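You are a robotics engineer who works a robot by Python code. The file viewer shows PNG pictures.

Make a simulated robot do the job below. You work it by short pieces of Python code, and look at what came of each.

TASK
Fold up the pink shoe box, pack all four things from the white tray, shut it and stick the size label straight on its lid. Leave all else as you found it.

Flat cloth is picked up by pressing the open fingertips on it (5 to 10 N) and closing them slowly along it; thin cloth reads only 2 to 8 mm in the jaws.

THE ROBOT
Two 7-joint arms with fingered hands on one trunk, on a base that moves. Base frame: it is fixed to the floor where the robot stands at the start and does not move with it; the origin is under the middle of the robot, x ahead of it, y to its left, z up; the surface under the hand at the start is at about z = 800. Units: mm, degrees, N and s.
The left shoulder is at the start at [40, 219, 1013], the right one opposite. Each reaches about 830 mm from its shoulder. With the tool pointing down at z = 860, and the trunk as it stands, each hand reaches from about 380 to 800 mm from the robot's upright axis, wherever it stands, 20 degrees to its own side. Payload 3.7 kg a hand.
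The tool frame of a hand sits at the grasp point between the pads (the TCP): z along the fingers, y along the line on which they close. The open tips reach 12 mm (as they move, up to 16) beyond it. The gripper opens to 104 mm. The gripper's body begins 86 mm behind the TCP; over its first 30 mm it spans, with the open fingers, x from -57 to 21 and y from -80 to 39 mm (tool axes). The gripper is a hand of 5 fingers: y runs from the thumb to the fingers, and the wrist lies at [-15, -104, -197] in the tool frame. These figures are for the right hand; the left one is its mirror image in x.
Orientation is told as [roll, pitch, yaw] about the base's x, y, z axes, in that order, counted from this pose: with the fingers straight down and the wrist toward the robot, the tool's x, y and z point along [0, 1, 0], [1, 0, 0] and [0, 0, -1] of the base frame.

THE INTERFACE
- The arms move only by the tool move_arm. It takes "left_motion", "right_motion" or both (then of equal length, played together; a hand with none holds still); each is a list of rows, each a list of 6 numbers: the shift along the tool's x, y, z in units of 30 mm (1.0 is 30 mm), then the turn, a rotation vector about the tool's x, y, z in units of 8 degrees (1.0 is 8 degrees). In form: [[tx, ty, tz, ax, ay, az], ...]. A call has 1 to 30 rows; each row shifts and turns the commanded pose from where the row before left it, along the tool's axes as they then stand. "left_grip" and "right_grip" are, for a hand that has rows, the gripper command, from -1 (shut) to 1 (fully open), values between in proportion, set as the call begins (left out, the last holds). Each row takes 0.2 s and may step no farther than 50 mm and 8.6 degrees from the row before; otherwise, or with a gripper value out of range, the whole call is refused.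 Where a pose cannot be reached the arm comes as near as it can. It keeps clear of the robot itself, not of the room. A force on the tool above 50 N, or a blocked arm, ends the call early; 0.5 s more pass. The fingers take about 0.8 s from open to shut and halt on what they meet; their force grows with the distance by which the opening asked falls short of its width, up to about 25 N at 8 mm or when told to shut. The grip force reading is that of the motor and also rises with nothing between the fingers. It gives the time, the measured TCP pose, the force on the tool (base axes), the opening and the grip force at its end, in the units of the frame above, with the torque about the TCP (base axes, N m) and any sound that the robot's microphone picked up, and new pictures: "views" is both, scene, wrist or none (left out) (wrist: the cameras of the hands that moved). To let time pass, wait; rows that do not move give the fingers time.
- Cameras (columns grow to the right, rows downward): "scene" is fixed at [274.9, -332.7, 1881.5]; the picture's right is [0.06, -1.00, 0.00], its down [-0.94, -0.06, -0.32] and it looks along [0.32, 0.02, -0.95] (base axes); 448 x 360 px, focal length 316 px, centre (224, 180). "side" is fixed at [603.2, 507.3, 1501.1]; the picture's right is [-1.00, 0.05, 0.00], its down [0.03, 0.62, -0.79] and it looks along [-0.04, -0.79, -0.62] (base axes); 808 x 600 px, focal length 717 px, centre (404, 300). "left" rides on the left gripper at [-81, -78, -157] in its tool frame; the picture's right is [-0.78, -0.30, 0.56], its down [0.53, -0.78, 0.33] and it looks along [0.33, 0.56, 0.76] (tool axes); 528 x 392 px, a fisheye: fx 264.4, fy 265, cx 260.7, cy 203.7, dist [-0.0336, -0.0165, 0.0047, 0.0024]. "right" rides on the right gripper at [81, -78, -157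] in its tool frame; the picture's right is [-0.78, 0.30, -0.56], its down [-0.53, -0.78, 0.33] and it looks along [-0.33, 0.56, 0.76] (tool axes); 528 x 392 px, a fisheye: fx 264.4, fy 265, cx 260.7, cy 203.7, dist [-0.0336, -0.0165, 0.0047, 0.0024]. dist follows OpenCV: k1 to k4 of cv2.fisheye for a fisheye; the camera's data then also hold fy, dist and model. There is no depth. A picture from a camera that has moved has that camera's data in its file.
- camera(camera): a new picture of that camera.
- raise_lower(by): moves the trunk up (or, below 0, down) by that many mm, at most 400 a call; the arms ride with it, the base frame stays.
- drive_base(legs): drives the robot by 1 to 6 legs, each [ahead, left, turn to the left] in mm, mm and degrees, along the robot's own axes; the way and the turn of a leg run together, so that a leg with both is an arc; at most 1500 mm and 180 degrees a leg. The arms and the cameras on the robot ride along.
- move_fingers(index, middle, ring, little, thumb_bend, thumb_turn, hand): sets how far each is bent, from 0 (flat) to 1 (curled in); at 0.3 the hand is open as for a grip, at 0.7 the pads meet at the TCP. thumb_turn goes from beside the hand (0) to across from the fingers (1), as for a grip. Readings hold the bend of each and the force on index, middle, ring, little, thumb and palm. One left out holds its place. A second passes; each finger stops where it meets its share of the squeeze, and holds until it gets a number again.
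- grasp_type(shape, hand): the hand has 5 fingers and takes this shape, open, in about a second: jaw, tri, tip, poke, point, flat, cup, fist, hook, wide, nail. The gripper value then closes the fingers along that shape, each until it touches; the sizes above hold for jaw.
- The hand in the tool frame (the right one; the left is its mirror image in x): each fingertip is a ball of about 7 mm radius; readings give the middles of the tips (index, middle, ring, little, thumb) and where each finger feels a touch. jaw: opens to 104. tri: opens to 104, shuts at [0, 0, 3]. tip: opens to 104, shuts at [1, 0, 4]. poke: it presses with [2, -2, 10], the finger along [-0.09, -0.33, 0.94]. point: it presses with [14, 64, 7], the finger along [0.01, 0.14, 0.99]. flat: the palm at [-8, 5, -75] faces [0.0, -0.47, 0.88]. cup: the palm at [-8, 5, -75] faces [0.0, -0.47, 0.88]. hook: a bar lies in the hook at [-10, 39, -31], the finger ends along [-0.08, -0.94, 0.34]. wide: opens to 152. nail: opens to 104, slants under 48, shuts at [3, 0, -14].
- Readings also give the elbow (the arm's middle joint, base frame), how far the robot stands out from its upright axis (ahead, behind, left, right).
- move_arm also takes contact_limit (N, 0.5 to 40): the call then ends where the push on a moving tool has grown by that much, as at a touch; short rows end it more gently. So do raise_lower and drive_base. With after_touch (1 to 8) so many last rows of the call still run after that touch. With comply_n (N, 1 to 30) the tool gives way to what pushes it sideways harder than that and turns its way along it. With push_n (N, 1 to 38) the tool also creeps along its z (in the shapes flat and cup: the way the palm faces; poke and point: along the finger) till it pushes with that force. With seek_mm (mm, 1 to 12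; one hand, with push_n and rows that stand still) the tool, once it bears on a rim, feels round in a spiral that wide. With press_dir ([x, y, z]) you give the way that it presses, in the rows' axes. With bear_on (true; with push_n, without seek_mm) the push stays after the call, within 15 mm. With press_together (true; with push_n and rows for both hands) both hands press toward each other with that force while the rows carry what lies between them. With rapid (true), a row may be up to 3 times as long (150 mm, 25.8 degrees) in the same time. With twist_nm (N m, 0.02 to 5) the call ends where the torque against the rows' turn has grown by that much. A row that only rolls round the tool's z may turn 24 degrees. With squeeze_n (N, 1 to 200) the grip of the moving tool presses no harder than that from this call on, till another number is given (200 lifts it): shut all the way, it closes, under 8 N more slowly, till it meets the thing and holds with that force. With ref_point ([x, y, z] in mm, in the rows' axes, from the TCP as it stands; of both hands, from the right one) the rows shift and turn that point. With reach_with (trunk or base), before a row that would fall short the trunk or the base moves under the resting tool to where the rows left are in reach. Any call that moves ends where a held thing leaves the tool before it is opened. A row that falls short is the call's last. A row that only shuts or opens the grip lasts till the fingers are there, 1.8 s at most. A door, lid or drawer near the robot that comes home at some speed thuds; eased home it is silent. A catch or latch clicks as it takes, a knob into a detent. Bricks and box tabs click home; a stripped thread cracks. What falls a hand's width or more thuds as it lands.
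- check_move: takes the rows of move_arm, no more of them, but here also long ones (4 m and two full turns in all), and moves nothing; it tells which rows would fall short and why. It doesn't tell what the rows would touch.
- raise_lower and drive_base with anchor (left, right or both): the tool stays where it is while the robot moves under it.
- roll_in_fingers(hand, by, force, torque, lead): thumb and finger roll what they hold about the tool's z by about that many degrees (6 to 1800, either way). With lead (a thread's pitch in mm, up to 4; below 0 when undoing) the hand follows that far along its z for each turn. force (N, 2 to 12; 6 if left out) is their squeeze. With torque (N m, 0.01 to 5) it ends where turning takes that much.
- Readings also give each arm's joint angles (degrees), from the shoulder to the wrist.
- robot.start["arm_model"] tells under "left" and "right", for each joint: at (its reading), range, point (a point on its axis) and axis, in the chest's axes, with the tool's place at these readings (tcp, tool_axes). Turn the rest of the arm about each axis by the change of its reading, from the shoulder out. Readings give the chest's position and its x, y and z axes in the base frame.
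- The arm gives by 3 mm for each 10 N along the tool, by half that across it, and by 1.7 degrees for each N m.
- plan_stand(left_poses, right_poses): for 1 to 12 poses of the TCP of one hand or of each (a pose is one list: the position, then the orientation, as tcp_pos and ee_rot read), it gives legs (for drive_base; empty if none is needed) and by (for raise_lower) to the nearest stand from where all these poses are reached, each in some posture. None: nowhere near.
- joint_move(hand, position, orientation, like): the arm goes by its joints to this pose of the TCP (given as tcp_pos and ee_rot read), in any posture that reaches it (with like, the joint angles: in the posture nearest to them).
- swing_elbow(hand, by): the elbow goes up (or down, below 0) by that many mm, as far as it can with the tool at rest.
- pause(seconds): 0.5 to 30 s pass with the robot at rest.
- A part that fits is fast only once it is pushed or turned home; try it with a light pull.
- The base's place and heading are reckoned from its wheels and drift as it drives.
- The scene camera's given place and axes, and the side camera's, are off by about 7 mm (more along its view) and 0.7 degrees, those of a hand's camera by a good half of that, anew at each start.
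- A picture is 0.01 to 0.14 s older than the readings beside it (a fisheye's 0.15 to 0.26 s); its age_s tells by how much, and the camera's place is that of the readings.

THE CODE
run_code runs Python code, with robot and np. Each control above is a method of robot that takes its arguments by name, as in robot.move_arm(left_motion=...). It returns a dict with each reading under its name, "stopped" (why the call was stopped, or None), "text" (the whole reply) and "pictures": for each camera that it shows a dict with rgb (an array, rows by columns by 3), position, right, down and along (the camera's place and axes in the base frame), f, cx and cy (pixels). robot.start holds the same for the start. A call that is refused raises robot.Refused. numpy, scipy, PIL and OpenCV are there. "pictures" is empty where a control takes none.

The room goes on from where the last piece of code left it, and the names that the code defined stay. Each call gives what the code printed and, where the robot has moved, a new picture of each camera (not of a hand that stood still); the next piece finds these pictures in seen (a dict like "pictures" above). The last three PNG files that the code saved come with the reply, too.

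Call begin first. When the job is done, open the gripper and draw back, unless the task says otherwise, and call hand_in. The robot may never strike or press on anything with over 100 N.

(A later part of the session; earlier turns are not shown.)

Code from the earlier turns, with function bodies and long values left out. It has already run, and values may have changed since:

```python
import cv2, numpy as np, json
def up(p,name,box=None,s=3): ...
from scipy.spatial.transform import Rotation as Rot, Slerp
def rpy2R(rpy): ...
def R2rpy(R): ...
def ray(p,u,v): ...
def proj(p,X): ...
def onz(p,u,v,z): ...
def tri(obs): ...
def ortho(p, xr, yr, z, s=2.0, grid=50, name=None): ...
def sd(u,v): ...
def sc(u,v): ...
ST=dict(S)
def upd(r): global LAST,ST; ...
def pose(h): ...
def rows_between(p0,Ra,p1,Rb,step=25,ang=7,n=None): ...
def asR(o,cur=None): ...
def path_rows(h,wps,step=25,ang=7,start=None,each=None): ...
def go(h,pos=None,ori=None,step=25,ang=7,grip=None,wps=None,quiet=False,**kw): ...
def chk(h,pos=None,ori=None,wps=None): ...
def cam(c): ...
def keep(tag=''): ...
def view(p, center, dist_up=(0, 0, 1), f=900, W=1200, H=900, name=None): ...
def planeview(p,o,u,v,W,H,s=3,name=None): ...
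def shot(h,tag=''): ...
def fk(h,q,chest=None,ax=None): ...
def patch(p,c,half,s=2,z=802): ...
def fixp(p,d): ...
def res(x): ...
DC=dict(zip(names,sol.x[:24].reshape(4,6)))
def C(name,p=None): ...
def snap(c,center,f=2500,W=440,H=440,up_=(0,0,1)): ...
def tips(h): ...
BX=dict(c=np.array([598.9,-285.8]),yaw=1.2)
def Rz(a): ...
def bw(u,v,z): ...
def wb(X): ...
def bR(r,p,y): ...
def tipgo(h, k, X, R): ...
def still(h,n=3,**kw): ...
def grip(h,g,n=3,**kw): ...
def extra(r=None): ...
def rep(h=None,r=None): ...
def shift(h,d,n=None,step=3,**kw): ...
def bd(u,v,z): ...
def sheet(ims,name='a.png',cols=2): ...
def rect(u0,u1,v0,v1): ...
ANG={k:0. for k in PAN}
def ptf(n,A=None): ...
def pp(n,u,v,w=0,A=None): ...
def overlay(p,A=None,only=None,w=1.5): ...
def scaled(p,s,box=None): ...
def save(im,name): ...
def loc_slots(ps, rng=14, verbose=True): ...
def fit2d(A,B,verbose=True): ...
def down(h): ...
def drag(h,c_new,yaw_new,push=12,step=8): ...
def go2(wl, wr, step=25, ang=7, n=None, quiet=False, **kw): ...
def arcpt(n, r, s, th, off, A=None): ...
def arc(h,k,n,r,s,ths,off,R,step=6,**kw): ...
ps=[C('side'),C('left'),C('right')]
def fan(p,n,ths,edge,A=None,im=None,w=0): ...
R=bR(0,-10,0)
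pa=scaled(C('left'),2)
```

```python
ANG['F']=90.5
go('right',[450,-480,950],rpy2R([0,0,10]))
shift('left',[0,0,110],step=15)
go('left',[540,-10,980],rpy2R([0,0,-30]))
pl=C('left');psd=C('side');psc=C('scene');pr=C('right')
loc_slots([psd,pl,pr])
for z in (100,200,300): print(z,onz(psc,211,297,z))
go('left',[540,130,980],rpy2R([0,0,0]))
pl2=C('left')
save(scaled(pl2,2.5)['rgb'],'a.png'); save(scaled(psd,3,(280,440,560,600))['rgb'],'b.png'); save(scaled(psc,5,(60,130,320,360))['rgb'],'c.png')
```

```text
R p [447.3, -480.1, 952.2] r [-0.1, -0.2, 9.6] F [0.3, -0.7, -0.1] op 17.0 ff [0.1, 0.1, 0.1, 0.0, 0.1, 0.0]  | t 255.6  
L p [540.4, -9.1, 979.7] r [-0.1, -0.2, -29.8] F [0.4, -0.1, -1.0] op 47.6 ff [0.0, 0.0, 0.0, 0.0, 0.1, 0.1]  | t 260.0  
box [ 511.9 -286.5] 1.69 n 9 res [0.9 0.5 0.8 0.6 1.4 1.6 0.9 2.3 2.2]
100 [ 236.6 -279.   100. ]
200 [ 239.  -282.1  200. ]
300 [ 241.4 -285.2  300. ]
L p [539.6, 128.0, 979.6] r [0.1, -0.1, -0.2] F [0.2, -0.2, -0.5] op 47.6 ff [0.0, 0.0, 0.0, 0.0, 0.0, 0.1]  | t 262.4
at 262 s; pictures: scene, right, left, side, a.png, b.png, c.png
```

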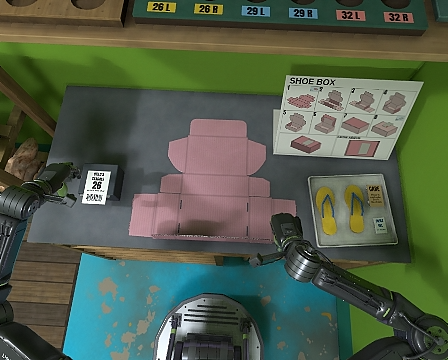

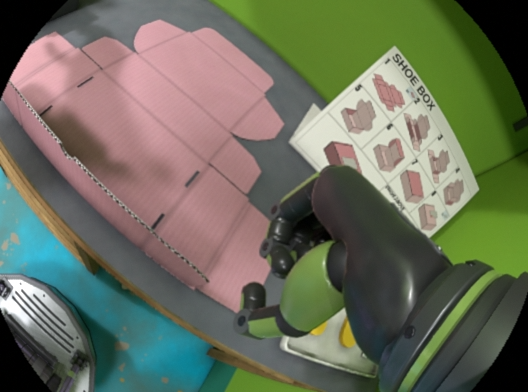

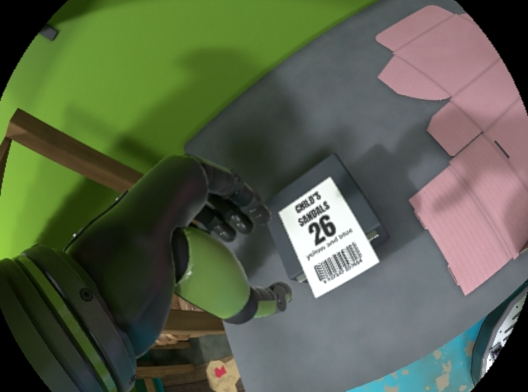

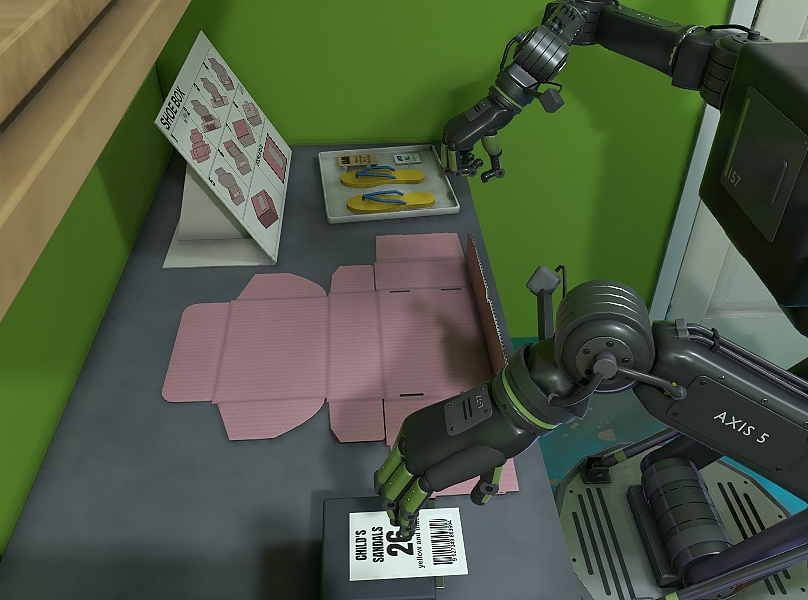

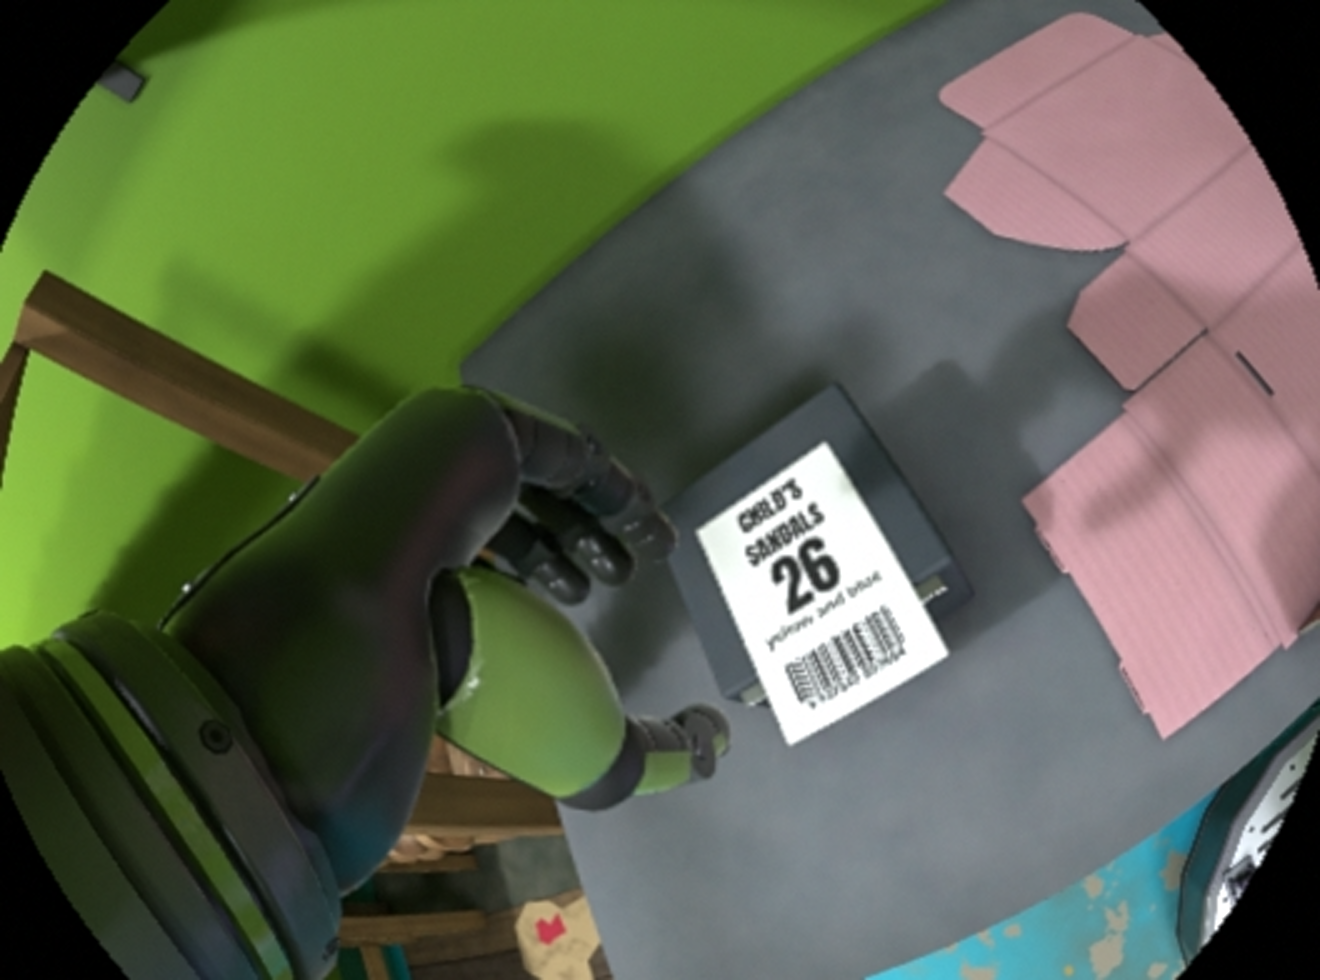

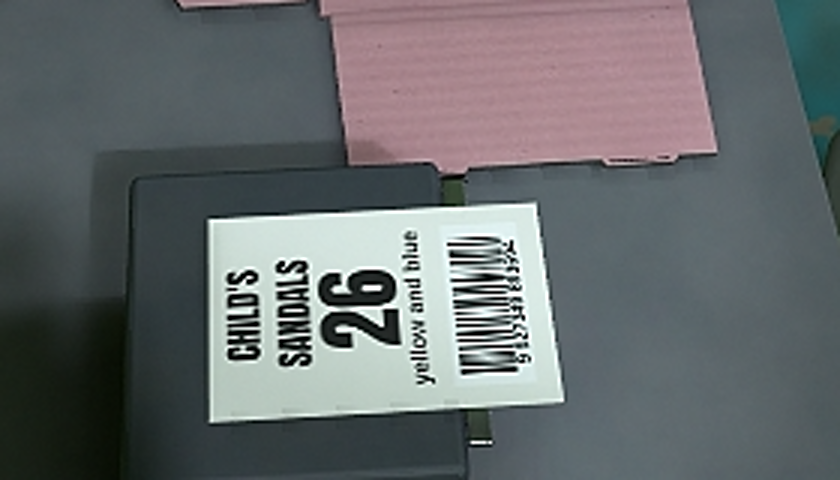

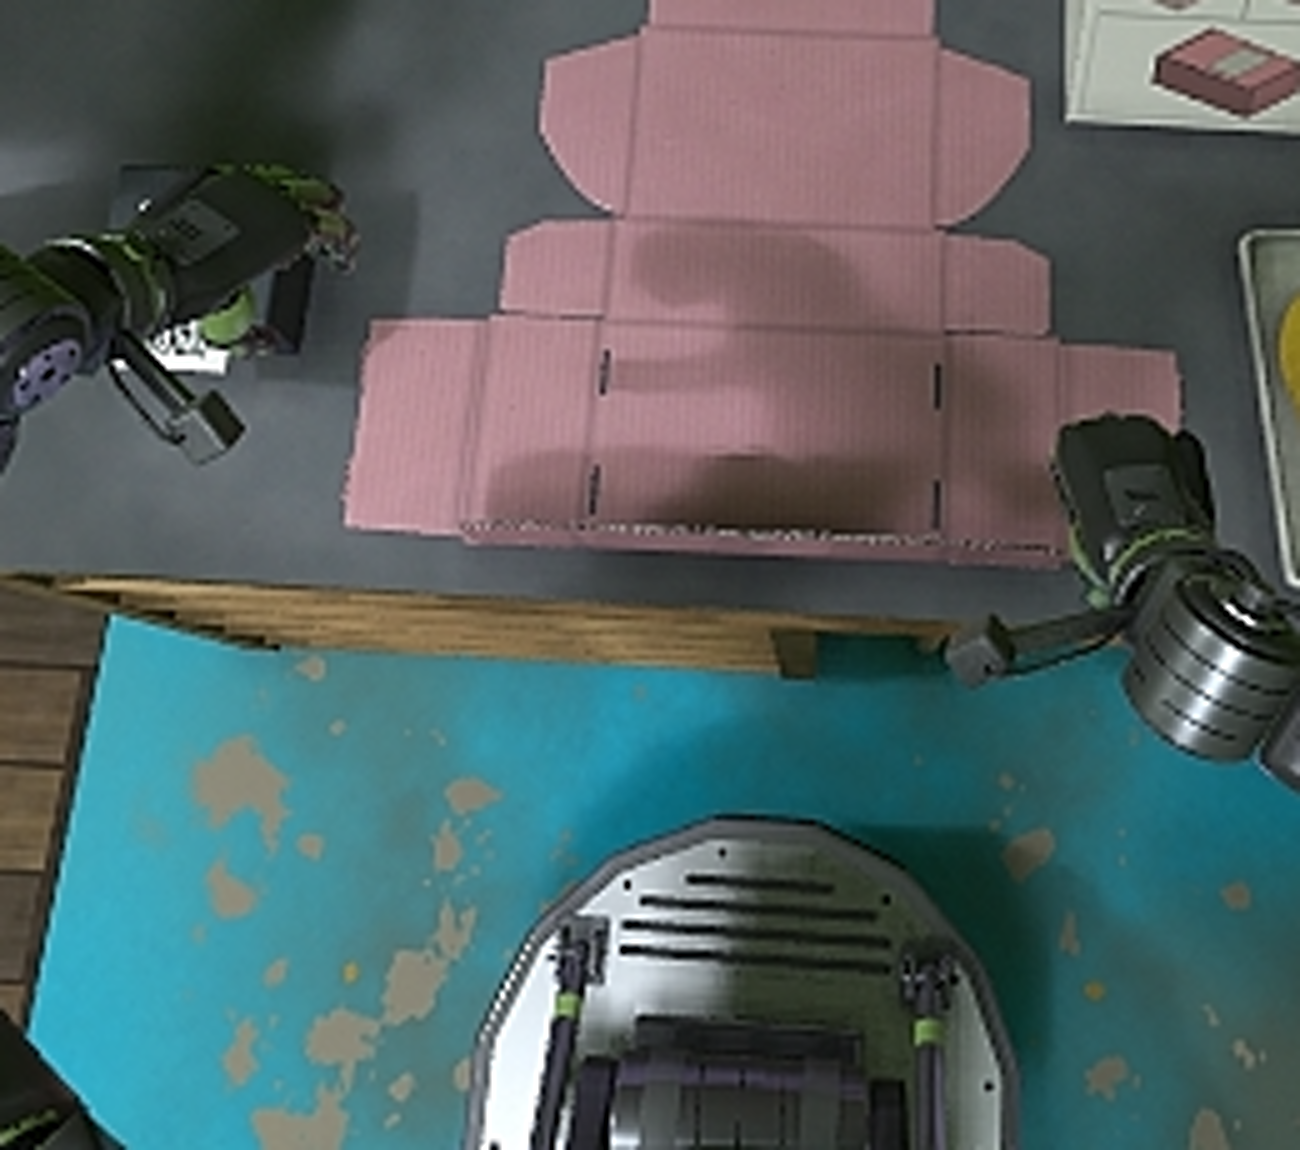

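```python
a=scaled(pl2,2.5);b=scaled(psd,3,(280,440,560,600))
for u,v in [((697,529),(210,422)),((824,443),(207,219)),((948,653),(537,202)),((791,745),(564,402)),((833,384),(133,178))]:
    print(tri([(a,*u),(b,*v)]))
loc_slots([psd]); Bside=(BX['c'].copy(),BX['yaw'])
go('left',[500,-60,1000],rpy2R([0,0,-10]))
go('right',[470,-500,1000],rpy2R([0,0,10]))
r=upd(robot.drive_base(legs=[[80,0,0]])); rep(); print(ST['robot x, y, heading'],ST['chest position'])
for h in('left','right'):
    loc_slots([C(h)])
```

```text
(array([626.4, 144.5, 876.1]), [1.4, 1.4])
(array([627.6,  69.8, 876.8]), [0.2, 0.2])
(array([513.9,  67.5, 877.3]), [1.2, 1.2])
(array([512.6, 142.4, 875.1]), [0.9, 0.9])
(array([653.8,  50.8, 875.1]), [0.1, 0.1])
too few [[  42.  -116.9]]
L p [501.2, -58.8, 1000.0] r [0.5, 0.0, -10.0] F [-0.4, -0.1, 0.2] op 47.6 ff [0.1, 0.0, 0.0, 0.0, 0.0, 0.0]  | t 264.9  
R p [467.6, -500.3, 999.7] r [-0.2, 0.0, 10.0] F [-0.1, 0.3, -0.4] op 17.0 ff [0.1, 0.0, 0.1, 0.1, 0.1, 0.0]  | t 266.6  
L p [578.4, -57.5, 1000.7] r [0.5, 0.0, -10.0] F [-0.1, -0.3, -0.6] op 47.6 ff [0.0, 0.0, 0.0, 0.1, 0.0, 0.0]  | R p [545.7, -499.6, 998.8] r [-0.2, 0.0, 10.1] F [-0.3, 0.1, -0.2] op 17.0 ff [0.0, 0.1, 0.0, 0.0, 0.0, 0.0]  | t 268.3  
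[77.2, -290.8, 0.3] [79.8, -290.9, 1117.9]
box [ 508.1 -287.5] 1.57 n 2 res [0. 0.]
box [ 510.  -286.5] 1.73 n 3 res [0.1 0.7 0.8]
at 268 s; pictures: scene, right, left, side
```

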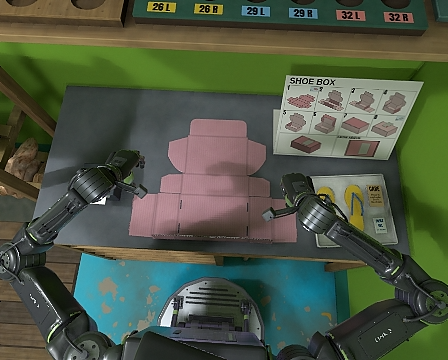

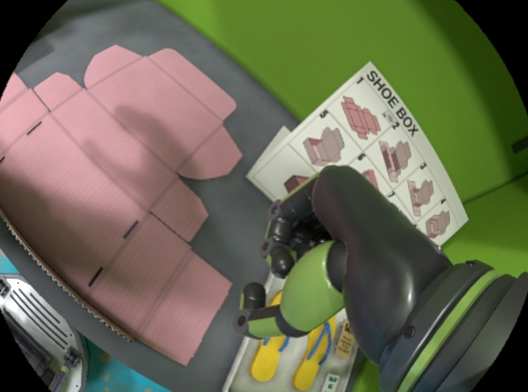

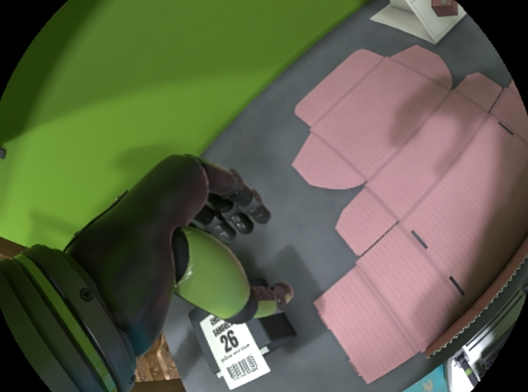

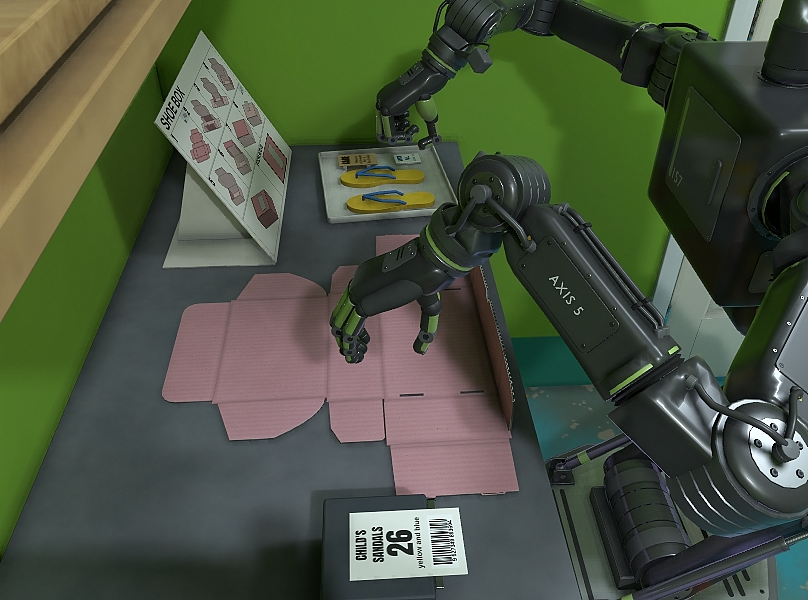

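```python
loc_slots([C('left'),C('right')]); hb=(BX['c'].copy(),BX['yaw'])
WOFF=np.array([-2.3,-0.5,0]);WYAW=0.
def C(name,p=None):
    if p is None: p=cam(name)
    q=fixp(p,DC[name])
    if name in('side','scene'):
        Rw=Rz(WYAW);c=np.array([550,-290,0.])
        q['position']=Rw@(q['position']-c)+c+WOFF
        for k in('right','down','along'): q[k]=Rw@q[k]
    return q
loc_slots([C('side')])
BX['c'],BX['yaw']=hb
upd(robot.grasp_type(shape='flat',hand='left')); upd(robot.pause(seconds=1)); print(ST['left_fingertips'],ST['left_bend'])
upd(robot.move_fingers(thumb_bend=0.75,thumb_turn=0.45,hand='left')); upd(robot.pause(seconds=3)); print(ST['left_fingertips'],ST['left_bend'])
upd(robot.grasp_type(shape='jaw',hand='right')); grip('right',-0.2)
R=bR(0,-5,-65)
W=[(tipgo('left',0,bw(225,205,900),R),R),(tipgo('left',0,bw(225,205,812),R),R),(tipgo('left',0,bw(225,145,812),R),R)]
for t,y in[(20,-65),(40,-70),(60,-75),(80,-80),(100,-85),(120,-85),(138,-85)]:
    Q=bR(0,-5,y);W.append((tipgo('left',0,arcpt('B',145,145,t,-9),Q),Q))
chk('left',wps=W)
R=bR(0,0,0)
chk('right',wps=[(bw(-79,-20,920),R),(bw(-79,-20,858),R),(bw(-70,-20,970),bR(0,13,0))])
```

```text
box [ 509.1 -286.9] 1.65 n 5 res [1.  1.6 0.8 0.4 1.6]
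too few [[ 42.  116.9]]
[[-11.5, 97.5, -25.2], [11.2, 105.6, -20.5], [32.1, 97.3, -24.1], [54.7, 77.1, -37.0], [-41.0, 57.1, -47.2]] [0.0, 0.0, 0.0, 0.0, 0.32, 0.0]
[[-11.7, 95.7, -24.0], [11.2, 105.6, -20.5], [32.1, 97.3, -24.1], [55.2, 75.1, -37.8], [-70.4, -2.1, -21.0]] [0.0, 0.0, 0.0, 0.0, 0.77, 0.25]
every row is in reach
left fingertips at the last pose, as now bent (base frame): [[482.0, -144.0, 904.0], [506.0, -151.0, 901.0], [526.0, -140.0, 904.0], [546.0, -115.0, 915.0], [413.0, -55.0, 893.0]]
every row is in reach
right fingertips at the last pose, as now bent (base frame): [[467.0, -301.0, 960.0], [467.0, -318.0, 960.0], [468.0, -335.0, 964.0], [474.0, -349.0, 975.0], [411.0, -309.0, 974.0]]
at 277 s; pictures: scene, right, left, side
```

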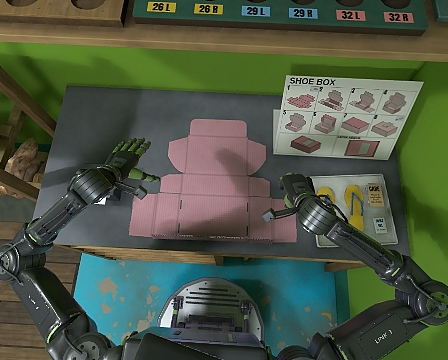

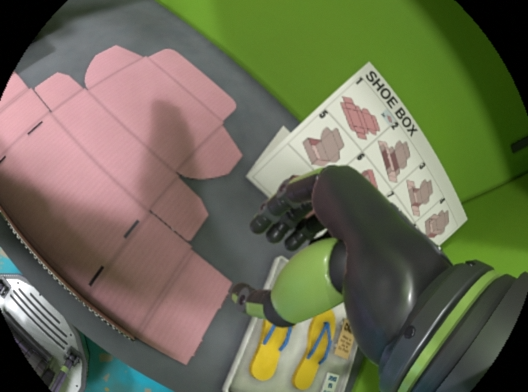

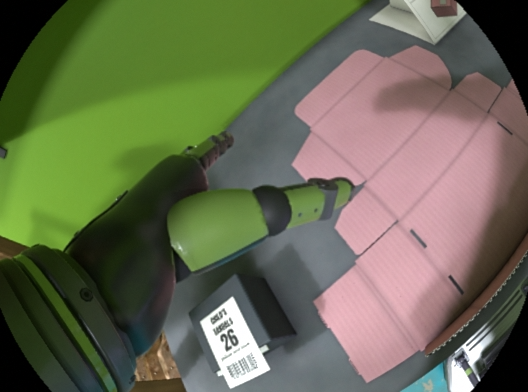

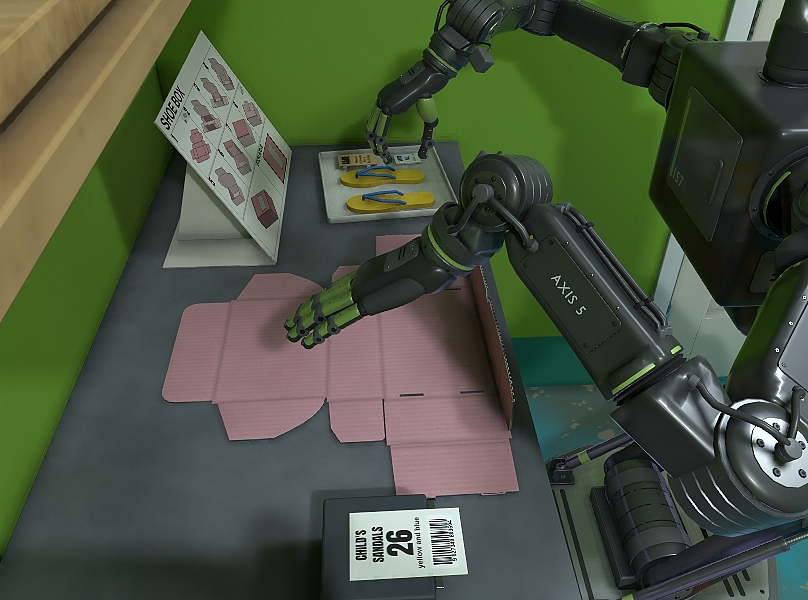

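```python
upd(robot.grasp_type(shape='flat',hand='left')); upd(robot.pause(seconds=2)); print(ST['left_fingertips'])
R=bR(0,-3,-65)
go('left',wps=[(tipgo('left',0,bw(225,210,930),R),R),(tipgo('left',0,bw(225,210,830),R),R)])
go('left',tipgo('left',0,bw(225,210,805),R),R,step=3,contact_limit=2); print(wb(tips('left')))
shift('left',[0,0,2]); rep('left')
R=bR(0,0,0)
go('right',wps=[(bw(-79,-20,930),R),(bw(-79,-20,858),R)],step=15)
grip('right',-1,n=6,squeeze_n=12); rep('right'); print(ST['right_fingertips'])
```

```text
[[-12.0, 96.7, -25.7], [11.2, 105.6, -20.5], [32.1, 97.3, -24.1], [55.2, 75.1, -37.8], [-39.8, 56.9, -47.2]]
L p [696.4, 20.5, 797.3] r [-0.1, -3.0, -63.3] F [-0.8, -0.3, 0.1] op 95.9 ff [0.0, 0.0, 0.1, 0.0, 0.0, 0.0]  | t 283.2  
L p [695.8, 19.6, 780.1] r [-0.1, -3.2, -63.4] F [0.5, 0.1, 2.4] op 95.9 ff [0.0, 1.5, 0.0, 0.0, 0.0, 0.0] [None, [10.1, 106.1, -14.5], None, None, None] | t 285.4 STOP stopped in row 8 (left hand): the force on the tool changed by as much as was asked; the c 
[[224.7 209.7 811.2]
 [248.6 209.7 806.3]
 [265.  227.7 809.5]
 [276.2 258.3 821.9]
 [182.2 235.1 830.5]]
L p [695.8, 19.7, 780.6] r [-0.1, -3.1, -63.3] F [0.6, 0.0, 1.1] op 95.9 ff [0.0, 0.8, 0.1, 0.0, 0.0, 0.0] [None, [11.2, 105.5, -13.4], None, None, None] | t 285.9  
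R p [431.0, -308.6, 858.0] r [-0.2, 0.0, 1.7] F [-0.1, 0.0, -0.4] op 41.9 ff [0.0, 0.0, 0.0, 0.0, 0.0, 0.0]  | t 291.2  
R p [430.9, -308.5, 858.0] r [-0.2, -0.1, 1.8] F [0.2, 0.3, 0.5] op 0.1 ff [6.0, 2.0, 1.9, 0.6, 10.8, 0.0] [[7.4, -0.5, 3.6], [-11.9, -2.2, 3.9], [-27.6, -2.5, 1.1], [-41.1, -3.3, -10.9], [0.4, -5.1, 1.9]] | t 294.3  
[[6.2, 2.7, 4.2], [-10.2, 4.7, 2.6], [-27.0, 2.5, 1.2], [-42.4, 1.8, -12.6], [0.1, -10.0, 3.2]]
at 294 s; pictures: scene, right, left, side
```

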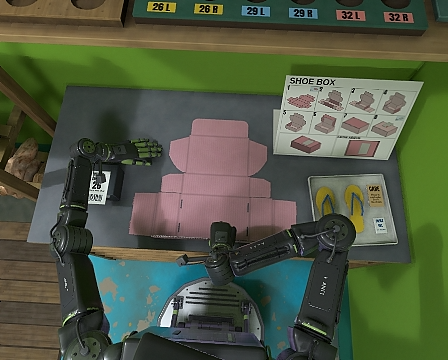

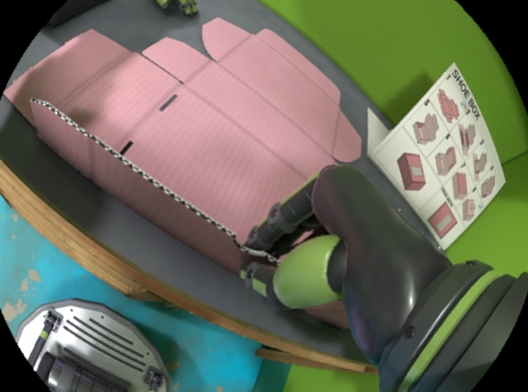

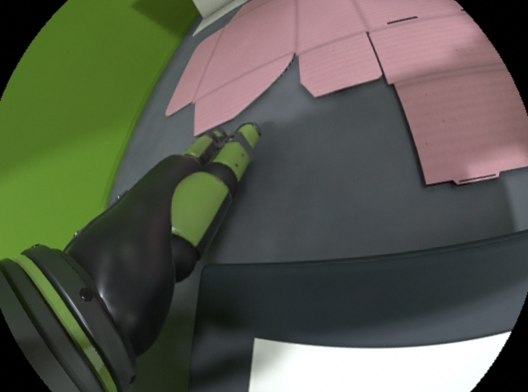

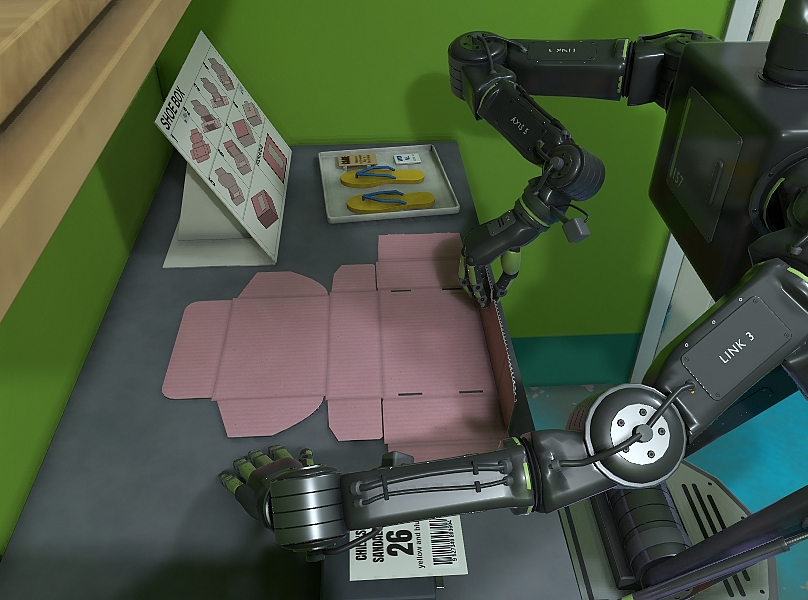

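```python
def rot_wps(h,point,axis,angs,start=None):
    p,R=start or pose(h); axis=np.array(axis,float)/np.linalg.norm(axis); W=[]
    for a in angs:
        D=Rot.from_rotvec(axis*np.radians(a)).as_matrix(); W.append((np.array(point)+D@(p-np.array(point)),D@R))
    return W
G0=pose('right')
go('right',wps=rot_wps('right',bw(382,0,800),bd(0,1,0),[3,6,10,14]),step=8)
pl=C('left');psd=C('side');pr=C('right')
save(scaled(pl,3,(100,0,420,260))['rgb'],'a.png'); save(scaled(psd,3,(140,250,540,500))['rgb'],'b.png')
```

```text
R p [460.4, -308.4, 969.1] r [0.0, 13.9, 1.8] F [0.1, -0.5, -0.6] op 0.1 ff [6.6, 1.9, 2.1, 0.4, 10.6, 0.0] [[5.4, -1.0, 4.5], [-10.5, -1.4, 4.2], [-27.9, -2.1, -0.1], [-42.9, -3.8, -11.2], [0.4, -4.0, 3.2]] | t 298.4
at 298 s; pictures: scene, right, side, a.png, b.png
```

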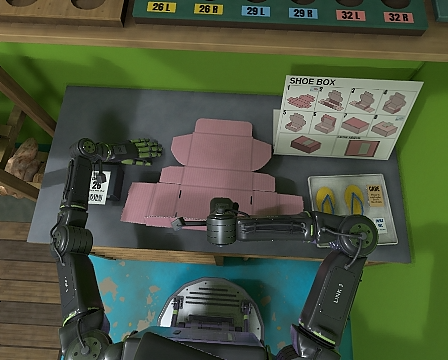

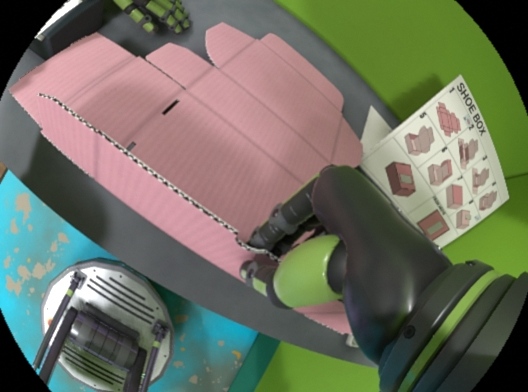

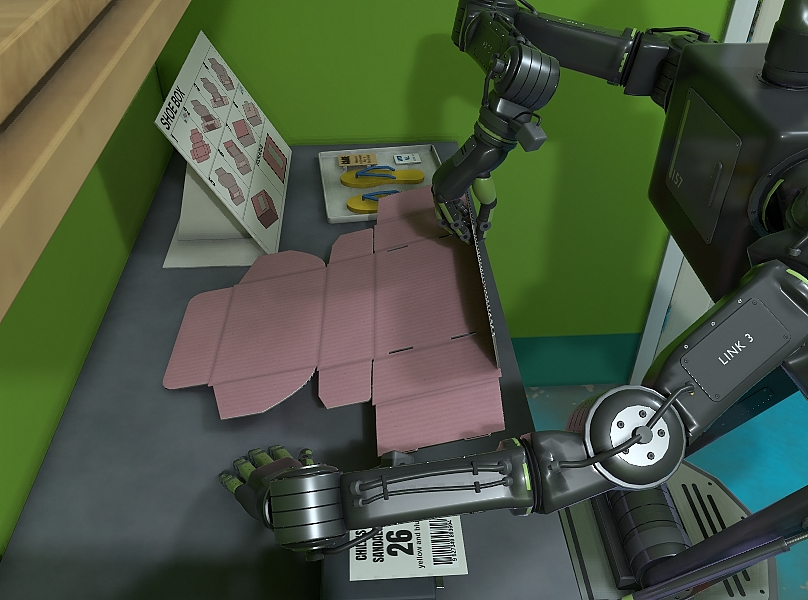

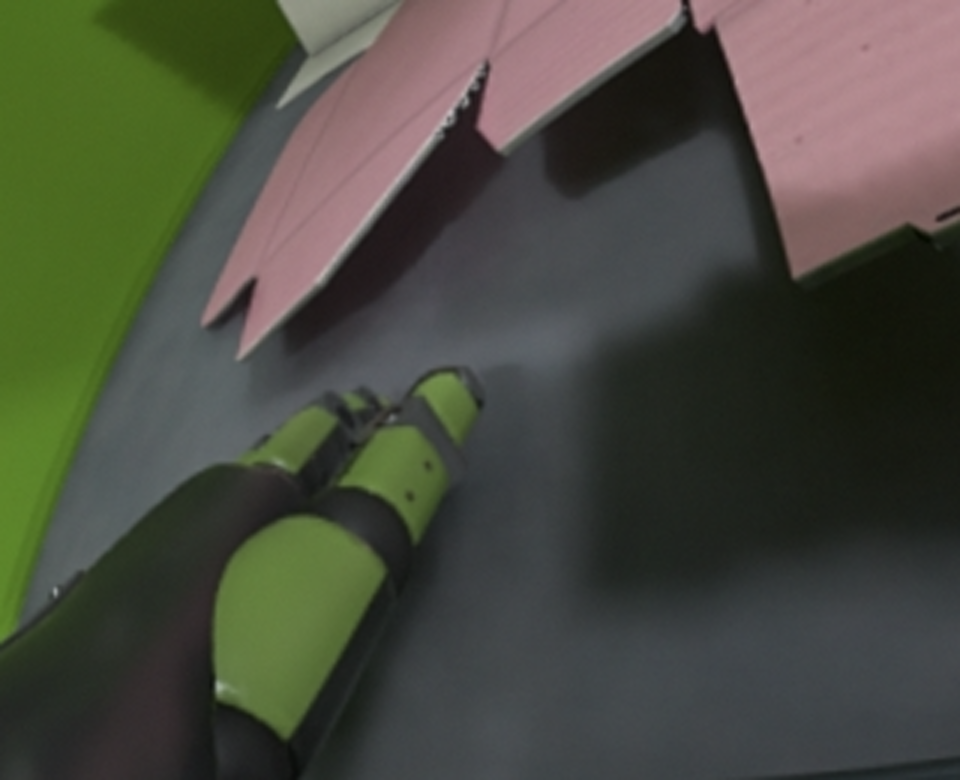

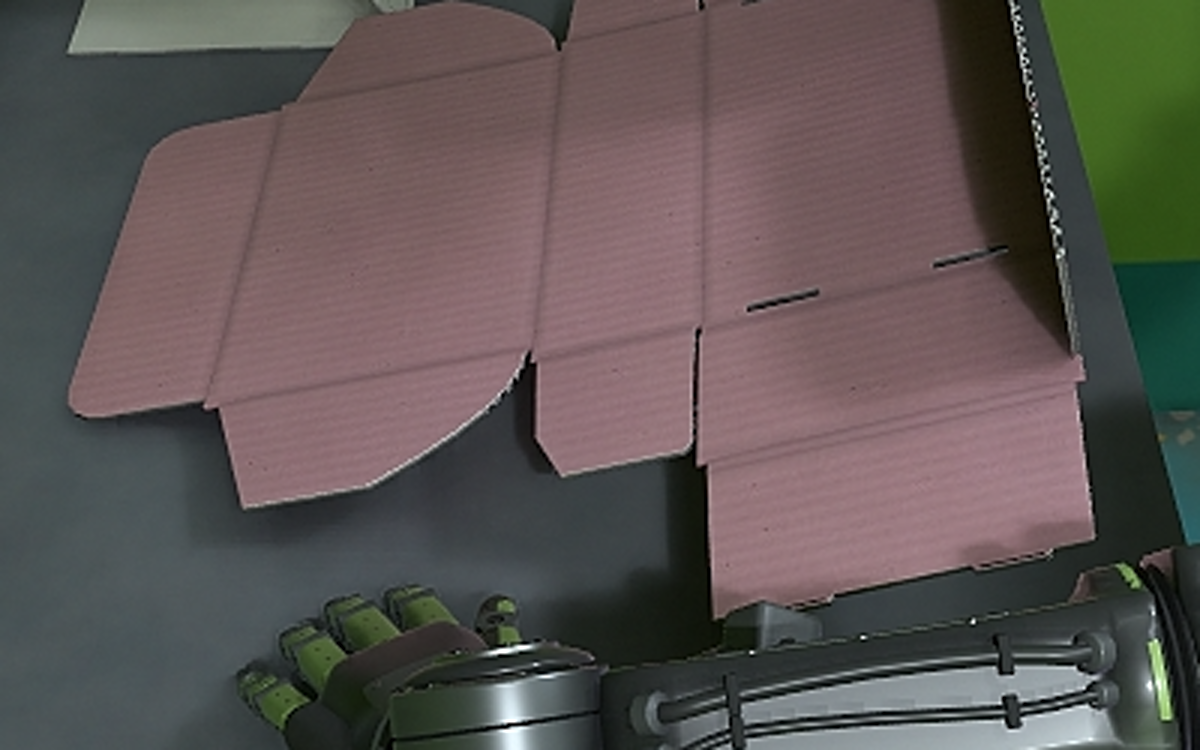

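```python
a=scaled(pl,3,(100,0,420,260));b=scaled(psd,3,(140,250,540,500))
for u,v in [((240,358),(243,507)),((320,285),(370,486)),((502,153),(562,475)),((795,280),(714,618))]:
    X,e=tri([(a,*u),(b,*v)]);print(wb(X),e)
shift('left',[0,0,1.5])
r=shift('left',bd(0,-58,0),step=4,contact_limit=3); rep(); print(wb(tips('left')))
save(scaled(C('left'),3,(100,0,420,260))['rgb'],'a.png')
```

```text
[289.  165.5 825.6] [0.9, 0.9]
[234.4 169.8 837.8] [1.9, 1.9]
[153.4 186.1 856. ] [2.3, 2.3]
[ 94.7 281.6 876.4] [2.2, 2.2]
L p [697.5, -37.8, 782.2] r [-0.1, -3.0, -63.4] F [-0.1, -0.6, 0.7] op 95.9 ff [0.1, 0.0, 0.0, 0.0, 0.0, 0.0]  | R p [460.5, -308.5, 969.0] r [0.0, 13.9, 1.8] F [-0.1, -0.8, -0.5] op 0.1 ff [6.9, 1.7, 0.8, 1.1, 10.5, 0.0] [[6.3, -0.5, 3.7], [-11.4, -1.7, 3.9], [-26.5, -2.3, -0.9], [-44.0, -3.9, -11.8], [-0.5, -4.9, 1.2]] | t 302.8  
[[224.8 152.2 812.9]
 [249.5 151.6 807.7]
 [265.  170.2 811.3]
 [276.4 200.7 823.8]
 [182.4 177.6 832.4]]
at 303 s; pictures: scene, left, side, a.png
```

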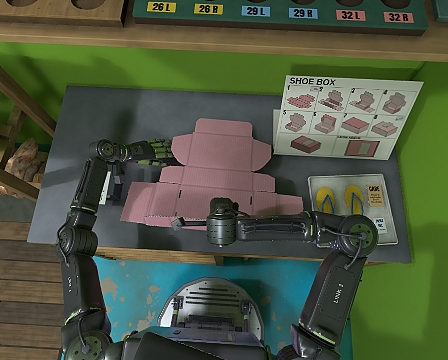

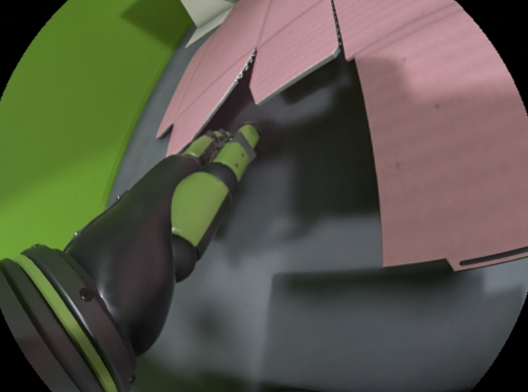

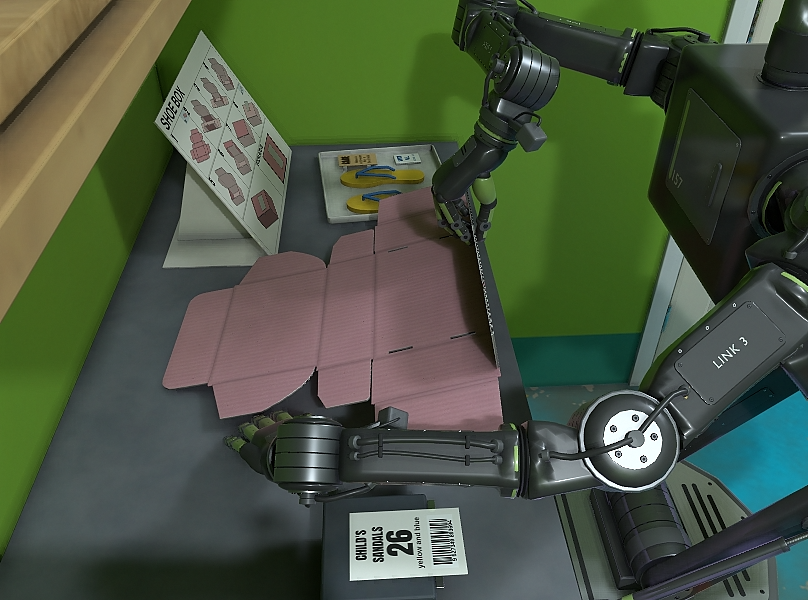

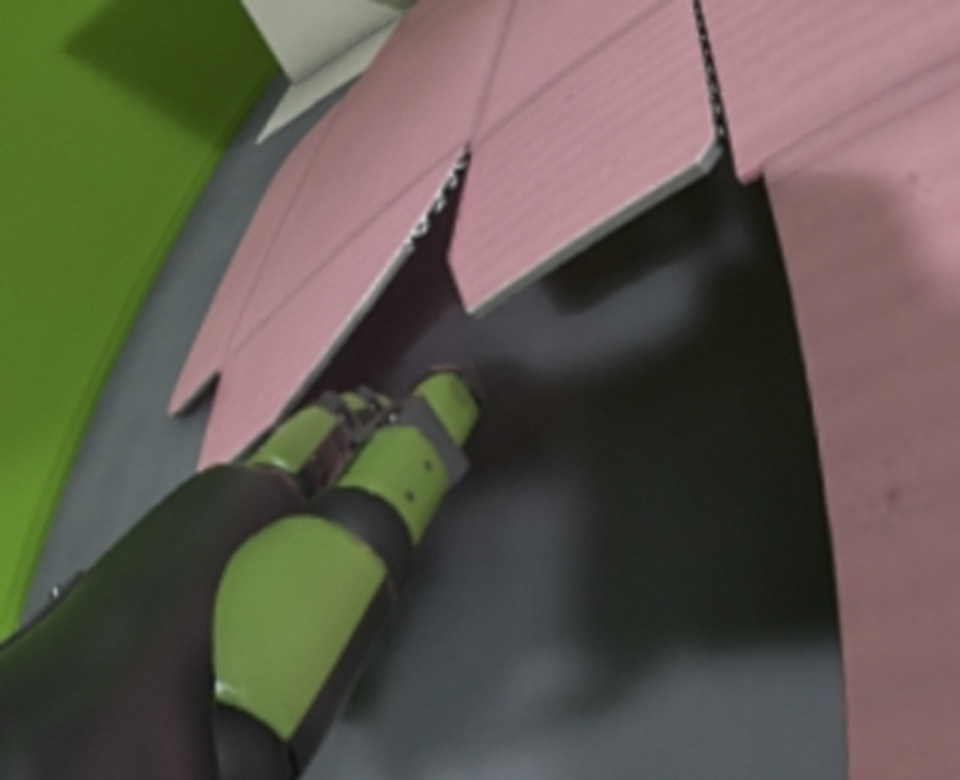

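```python
r=shift('left',bd(0,-15,0),step=3,contact_limit=3); rep('left')
W=rot_wps('right',bw(382,0,800),bd(0,1,0),[10,6,3,0.2],start=G0)
go('right',wps=W,step=8); rep('left')
grip('right',-0.3,n=4); rep()
pl=C('left');psd=C('side');pr=C('right')
loc_slots([psd,pr])
save(scaled(pl,3,(100,0,420,260))['rgb'],'a.png')
```

```text
L p [698.6, -55.1, 783.6] r [-0.1, -3.0, -63.4] F [-0.4, 0.8, 0.0] op 95.9 ff [0.0, 0.2, 0.0, 0.0, 0.1, 0.0]  | t 305.2  
R p [429.2, -305.7, 859.1] r [0.1, 0.2, 1.6] F [0.2, 0.8, 2.7] op 0.1 ff [8.1, 2.2, 0.3, 0.1, 10.3, 0.1] [[5.6, -0.9, 4.7], [-9.5, -1.1, 3.6], None, None, [-1.0, -4.1, 1.7]] | t 309.1  
L p [697.4, -54.5, 783.2] r [-0.1, -3.0, -63.4] F [-0.3, -0.1, 0.0] op 0.2 ff [0.0, 1.3, 0.0, 0.0, 0.0, 0.0] [None, [9.9, 89.0, -46.8], None, None, None] | t 309.1  
L p [697.6, -55.0, 783.5] r [-0.1, -2.9, -63.5] F [0.0, -0.2, 0.2] op 0.2 ff [0.0, 0.5, 0.0, 0.0, 0.1, 0.0] [None, [10.0, 89.3, -49.1], None, None, None] | R p [429.3, -306.9, 858.5] r [0.0, 0.3, 1.7] F [-0.3, -0.5, 0.2] op 36.3 ff [0.0, 0.0, 0.1, 0.0, 0.1, 0.0]  | t 311.0  
too few []
at 311 s; pictures: scene, right, left, side, a.png
```

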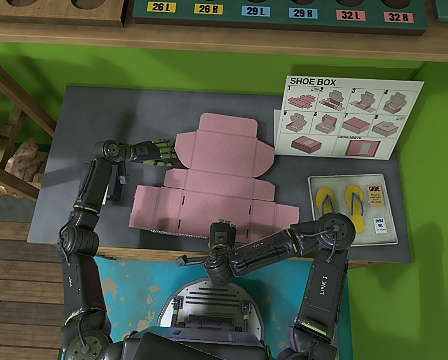

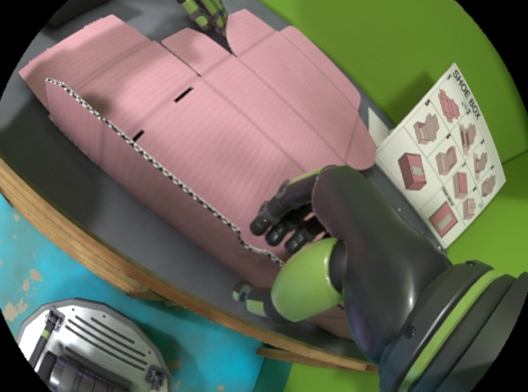

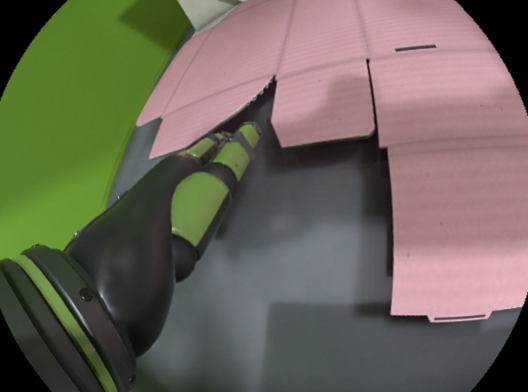

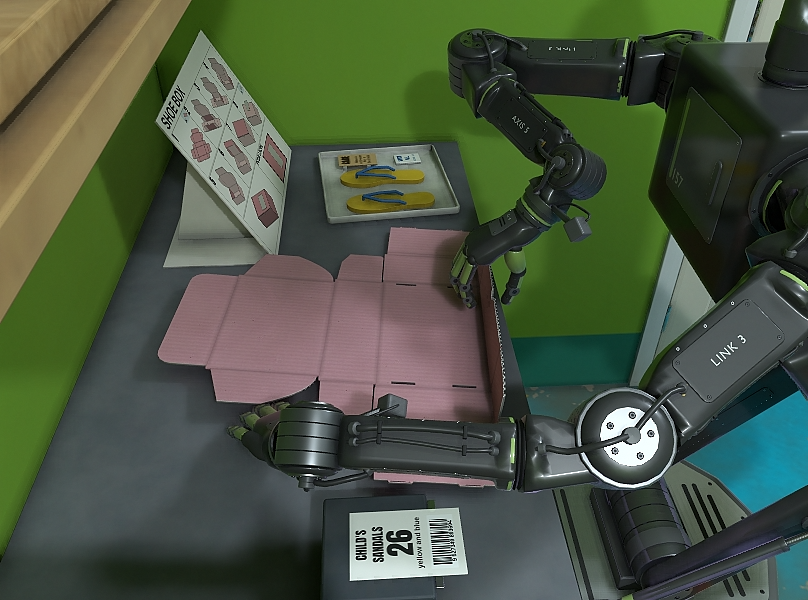

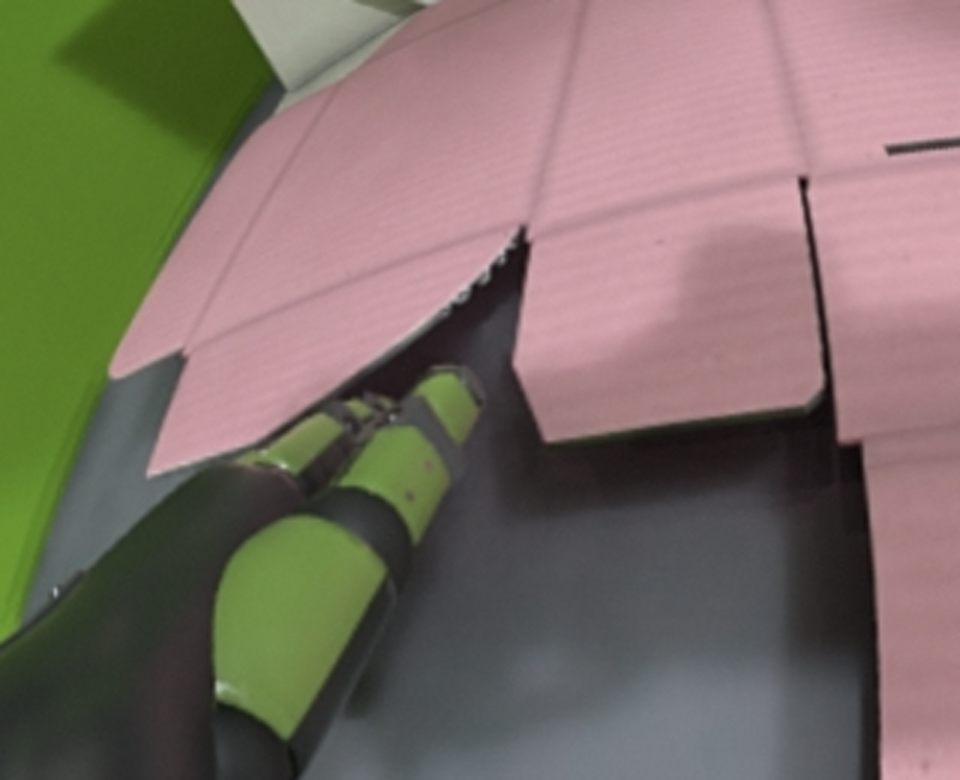

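```python
BX['c']=np.array([509.,-293.]);BX['yaw']=-2.5
shift('right',[0,0,50],step=10)
grip('right',0.15)
R=bR(0,0,5)
go('right',wps=[(bw(-5,25,910),R),(bw(-5,25,850),R)],step=15)
go('right',bw(-5,25,822),R,step=4)
still('right',12,push_n=20,bear_on=True); rep(); 
pl=C('left');psd=C('side');pr=C('right')
loc_slots([psd,pr,pl]); print(wb(tips('right')),wb(tips('left')))
save(overlay(scaled(pr,2.5)),'a.png')
```

```text
R p [503.0, -267.5, 852.0] r [-0.2, -0.1, 2.2] F [-0.1, 0.6, 1.0] op 60.2 ff [0.0, 0.0, 0.0, 0.0, 0.0, 0.1]  | t 316.1  
R p [505.4, -268.0, 821.3] r [0.2, -0.1, 2.7] F [0.2, -0.8, 0.4] op 60.2 ff [0.2, 0.9, 0.0, 0.0, 0.0, 0.0] [None, [-6.1, 36.6, 11.8], None, None, None] | t 318.2  
L p [696.6, -54.1, 783.8] r [0.0, -3.0, -63.3] F [-0.1, 1.6, -0.8] op 0.1 ff [0.0, 2.0, 0.0, 0.0, 0.1, 0.1] [None, [8.9, 95.2, -43.1], None, None, None] | R p [506.5, -267.4, 813.7] r [0.5, 0.0, 2.7] F [-2.3, -1.0, 18.6] op 57.7 ff [5.6, 0.3, 0.0, 0.0, 12.1, 0.1] [[9.7, 39.3, 11.6], [-11.3, 33.2, 11.1], None, None, [3.3, -41.7, 10.1]] | t 321.2  
box [ 513.3 -289.2] -4.38 n 5 res [1.5 1.3 2.7 1.4 2.6]
[[ 27.4  30.5 809.5]
 [ 25.6  13.8 811. ]
 [ 33.   -1.9 813. ]
 [ 36.4 -16.3 825.3]
 [-45.9  15.7 810.4]] [[203.7 160.3 813.6]
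 [227.7 163.4 808.1]
 [241.8 182.9 813. ]
 [249.7 214.4 825.5]
 [158.7 181.3 833.9]]
at 321 s; pictures: scene, right, side, a.png
```

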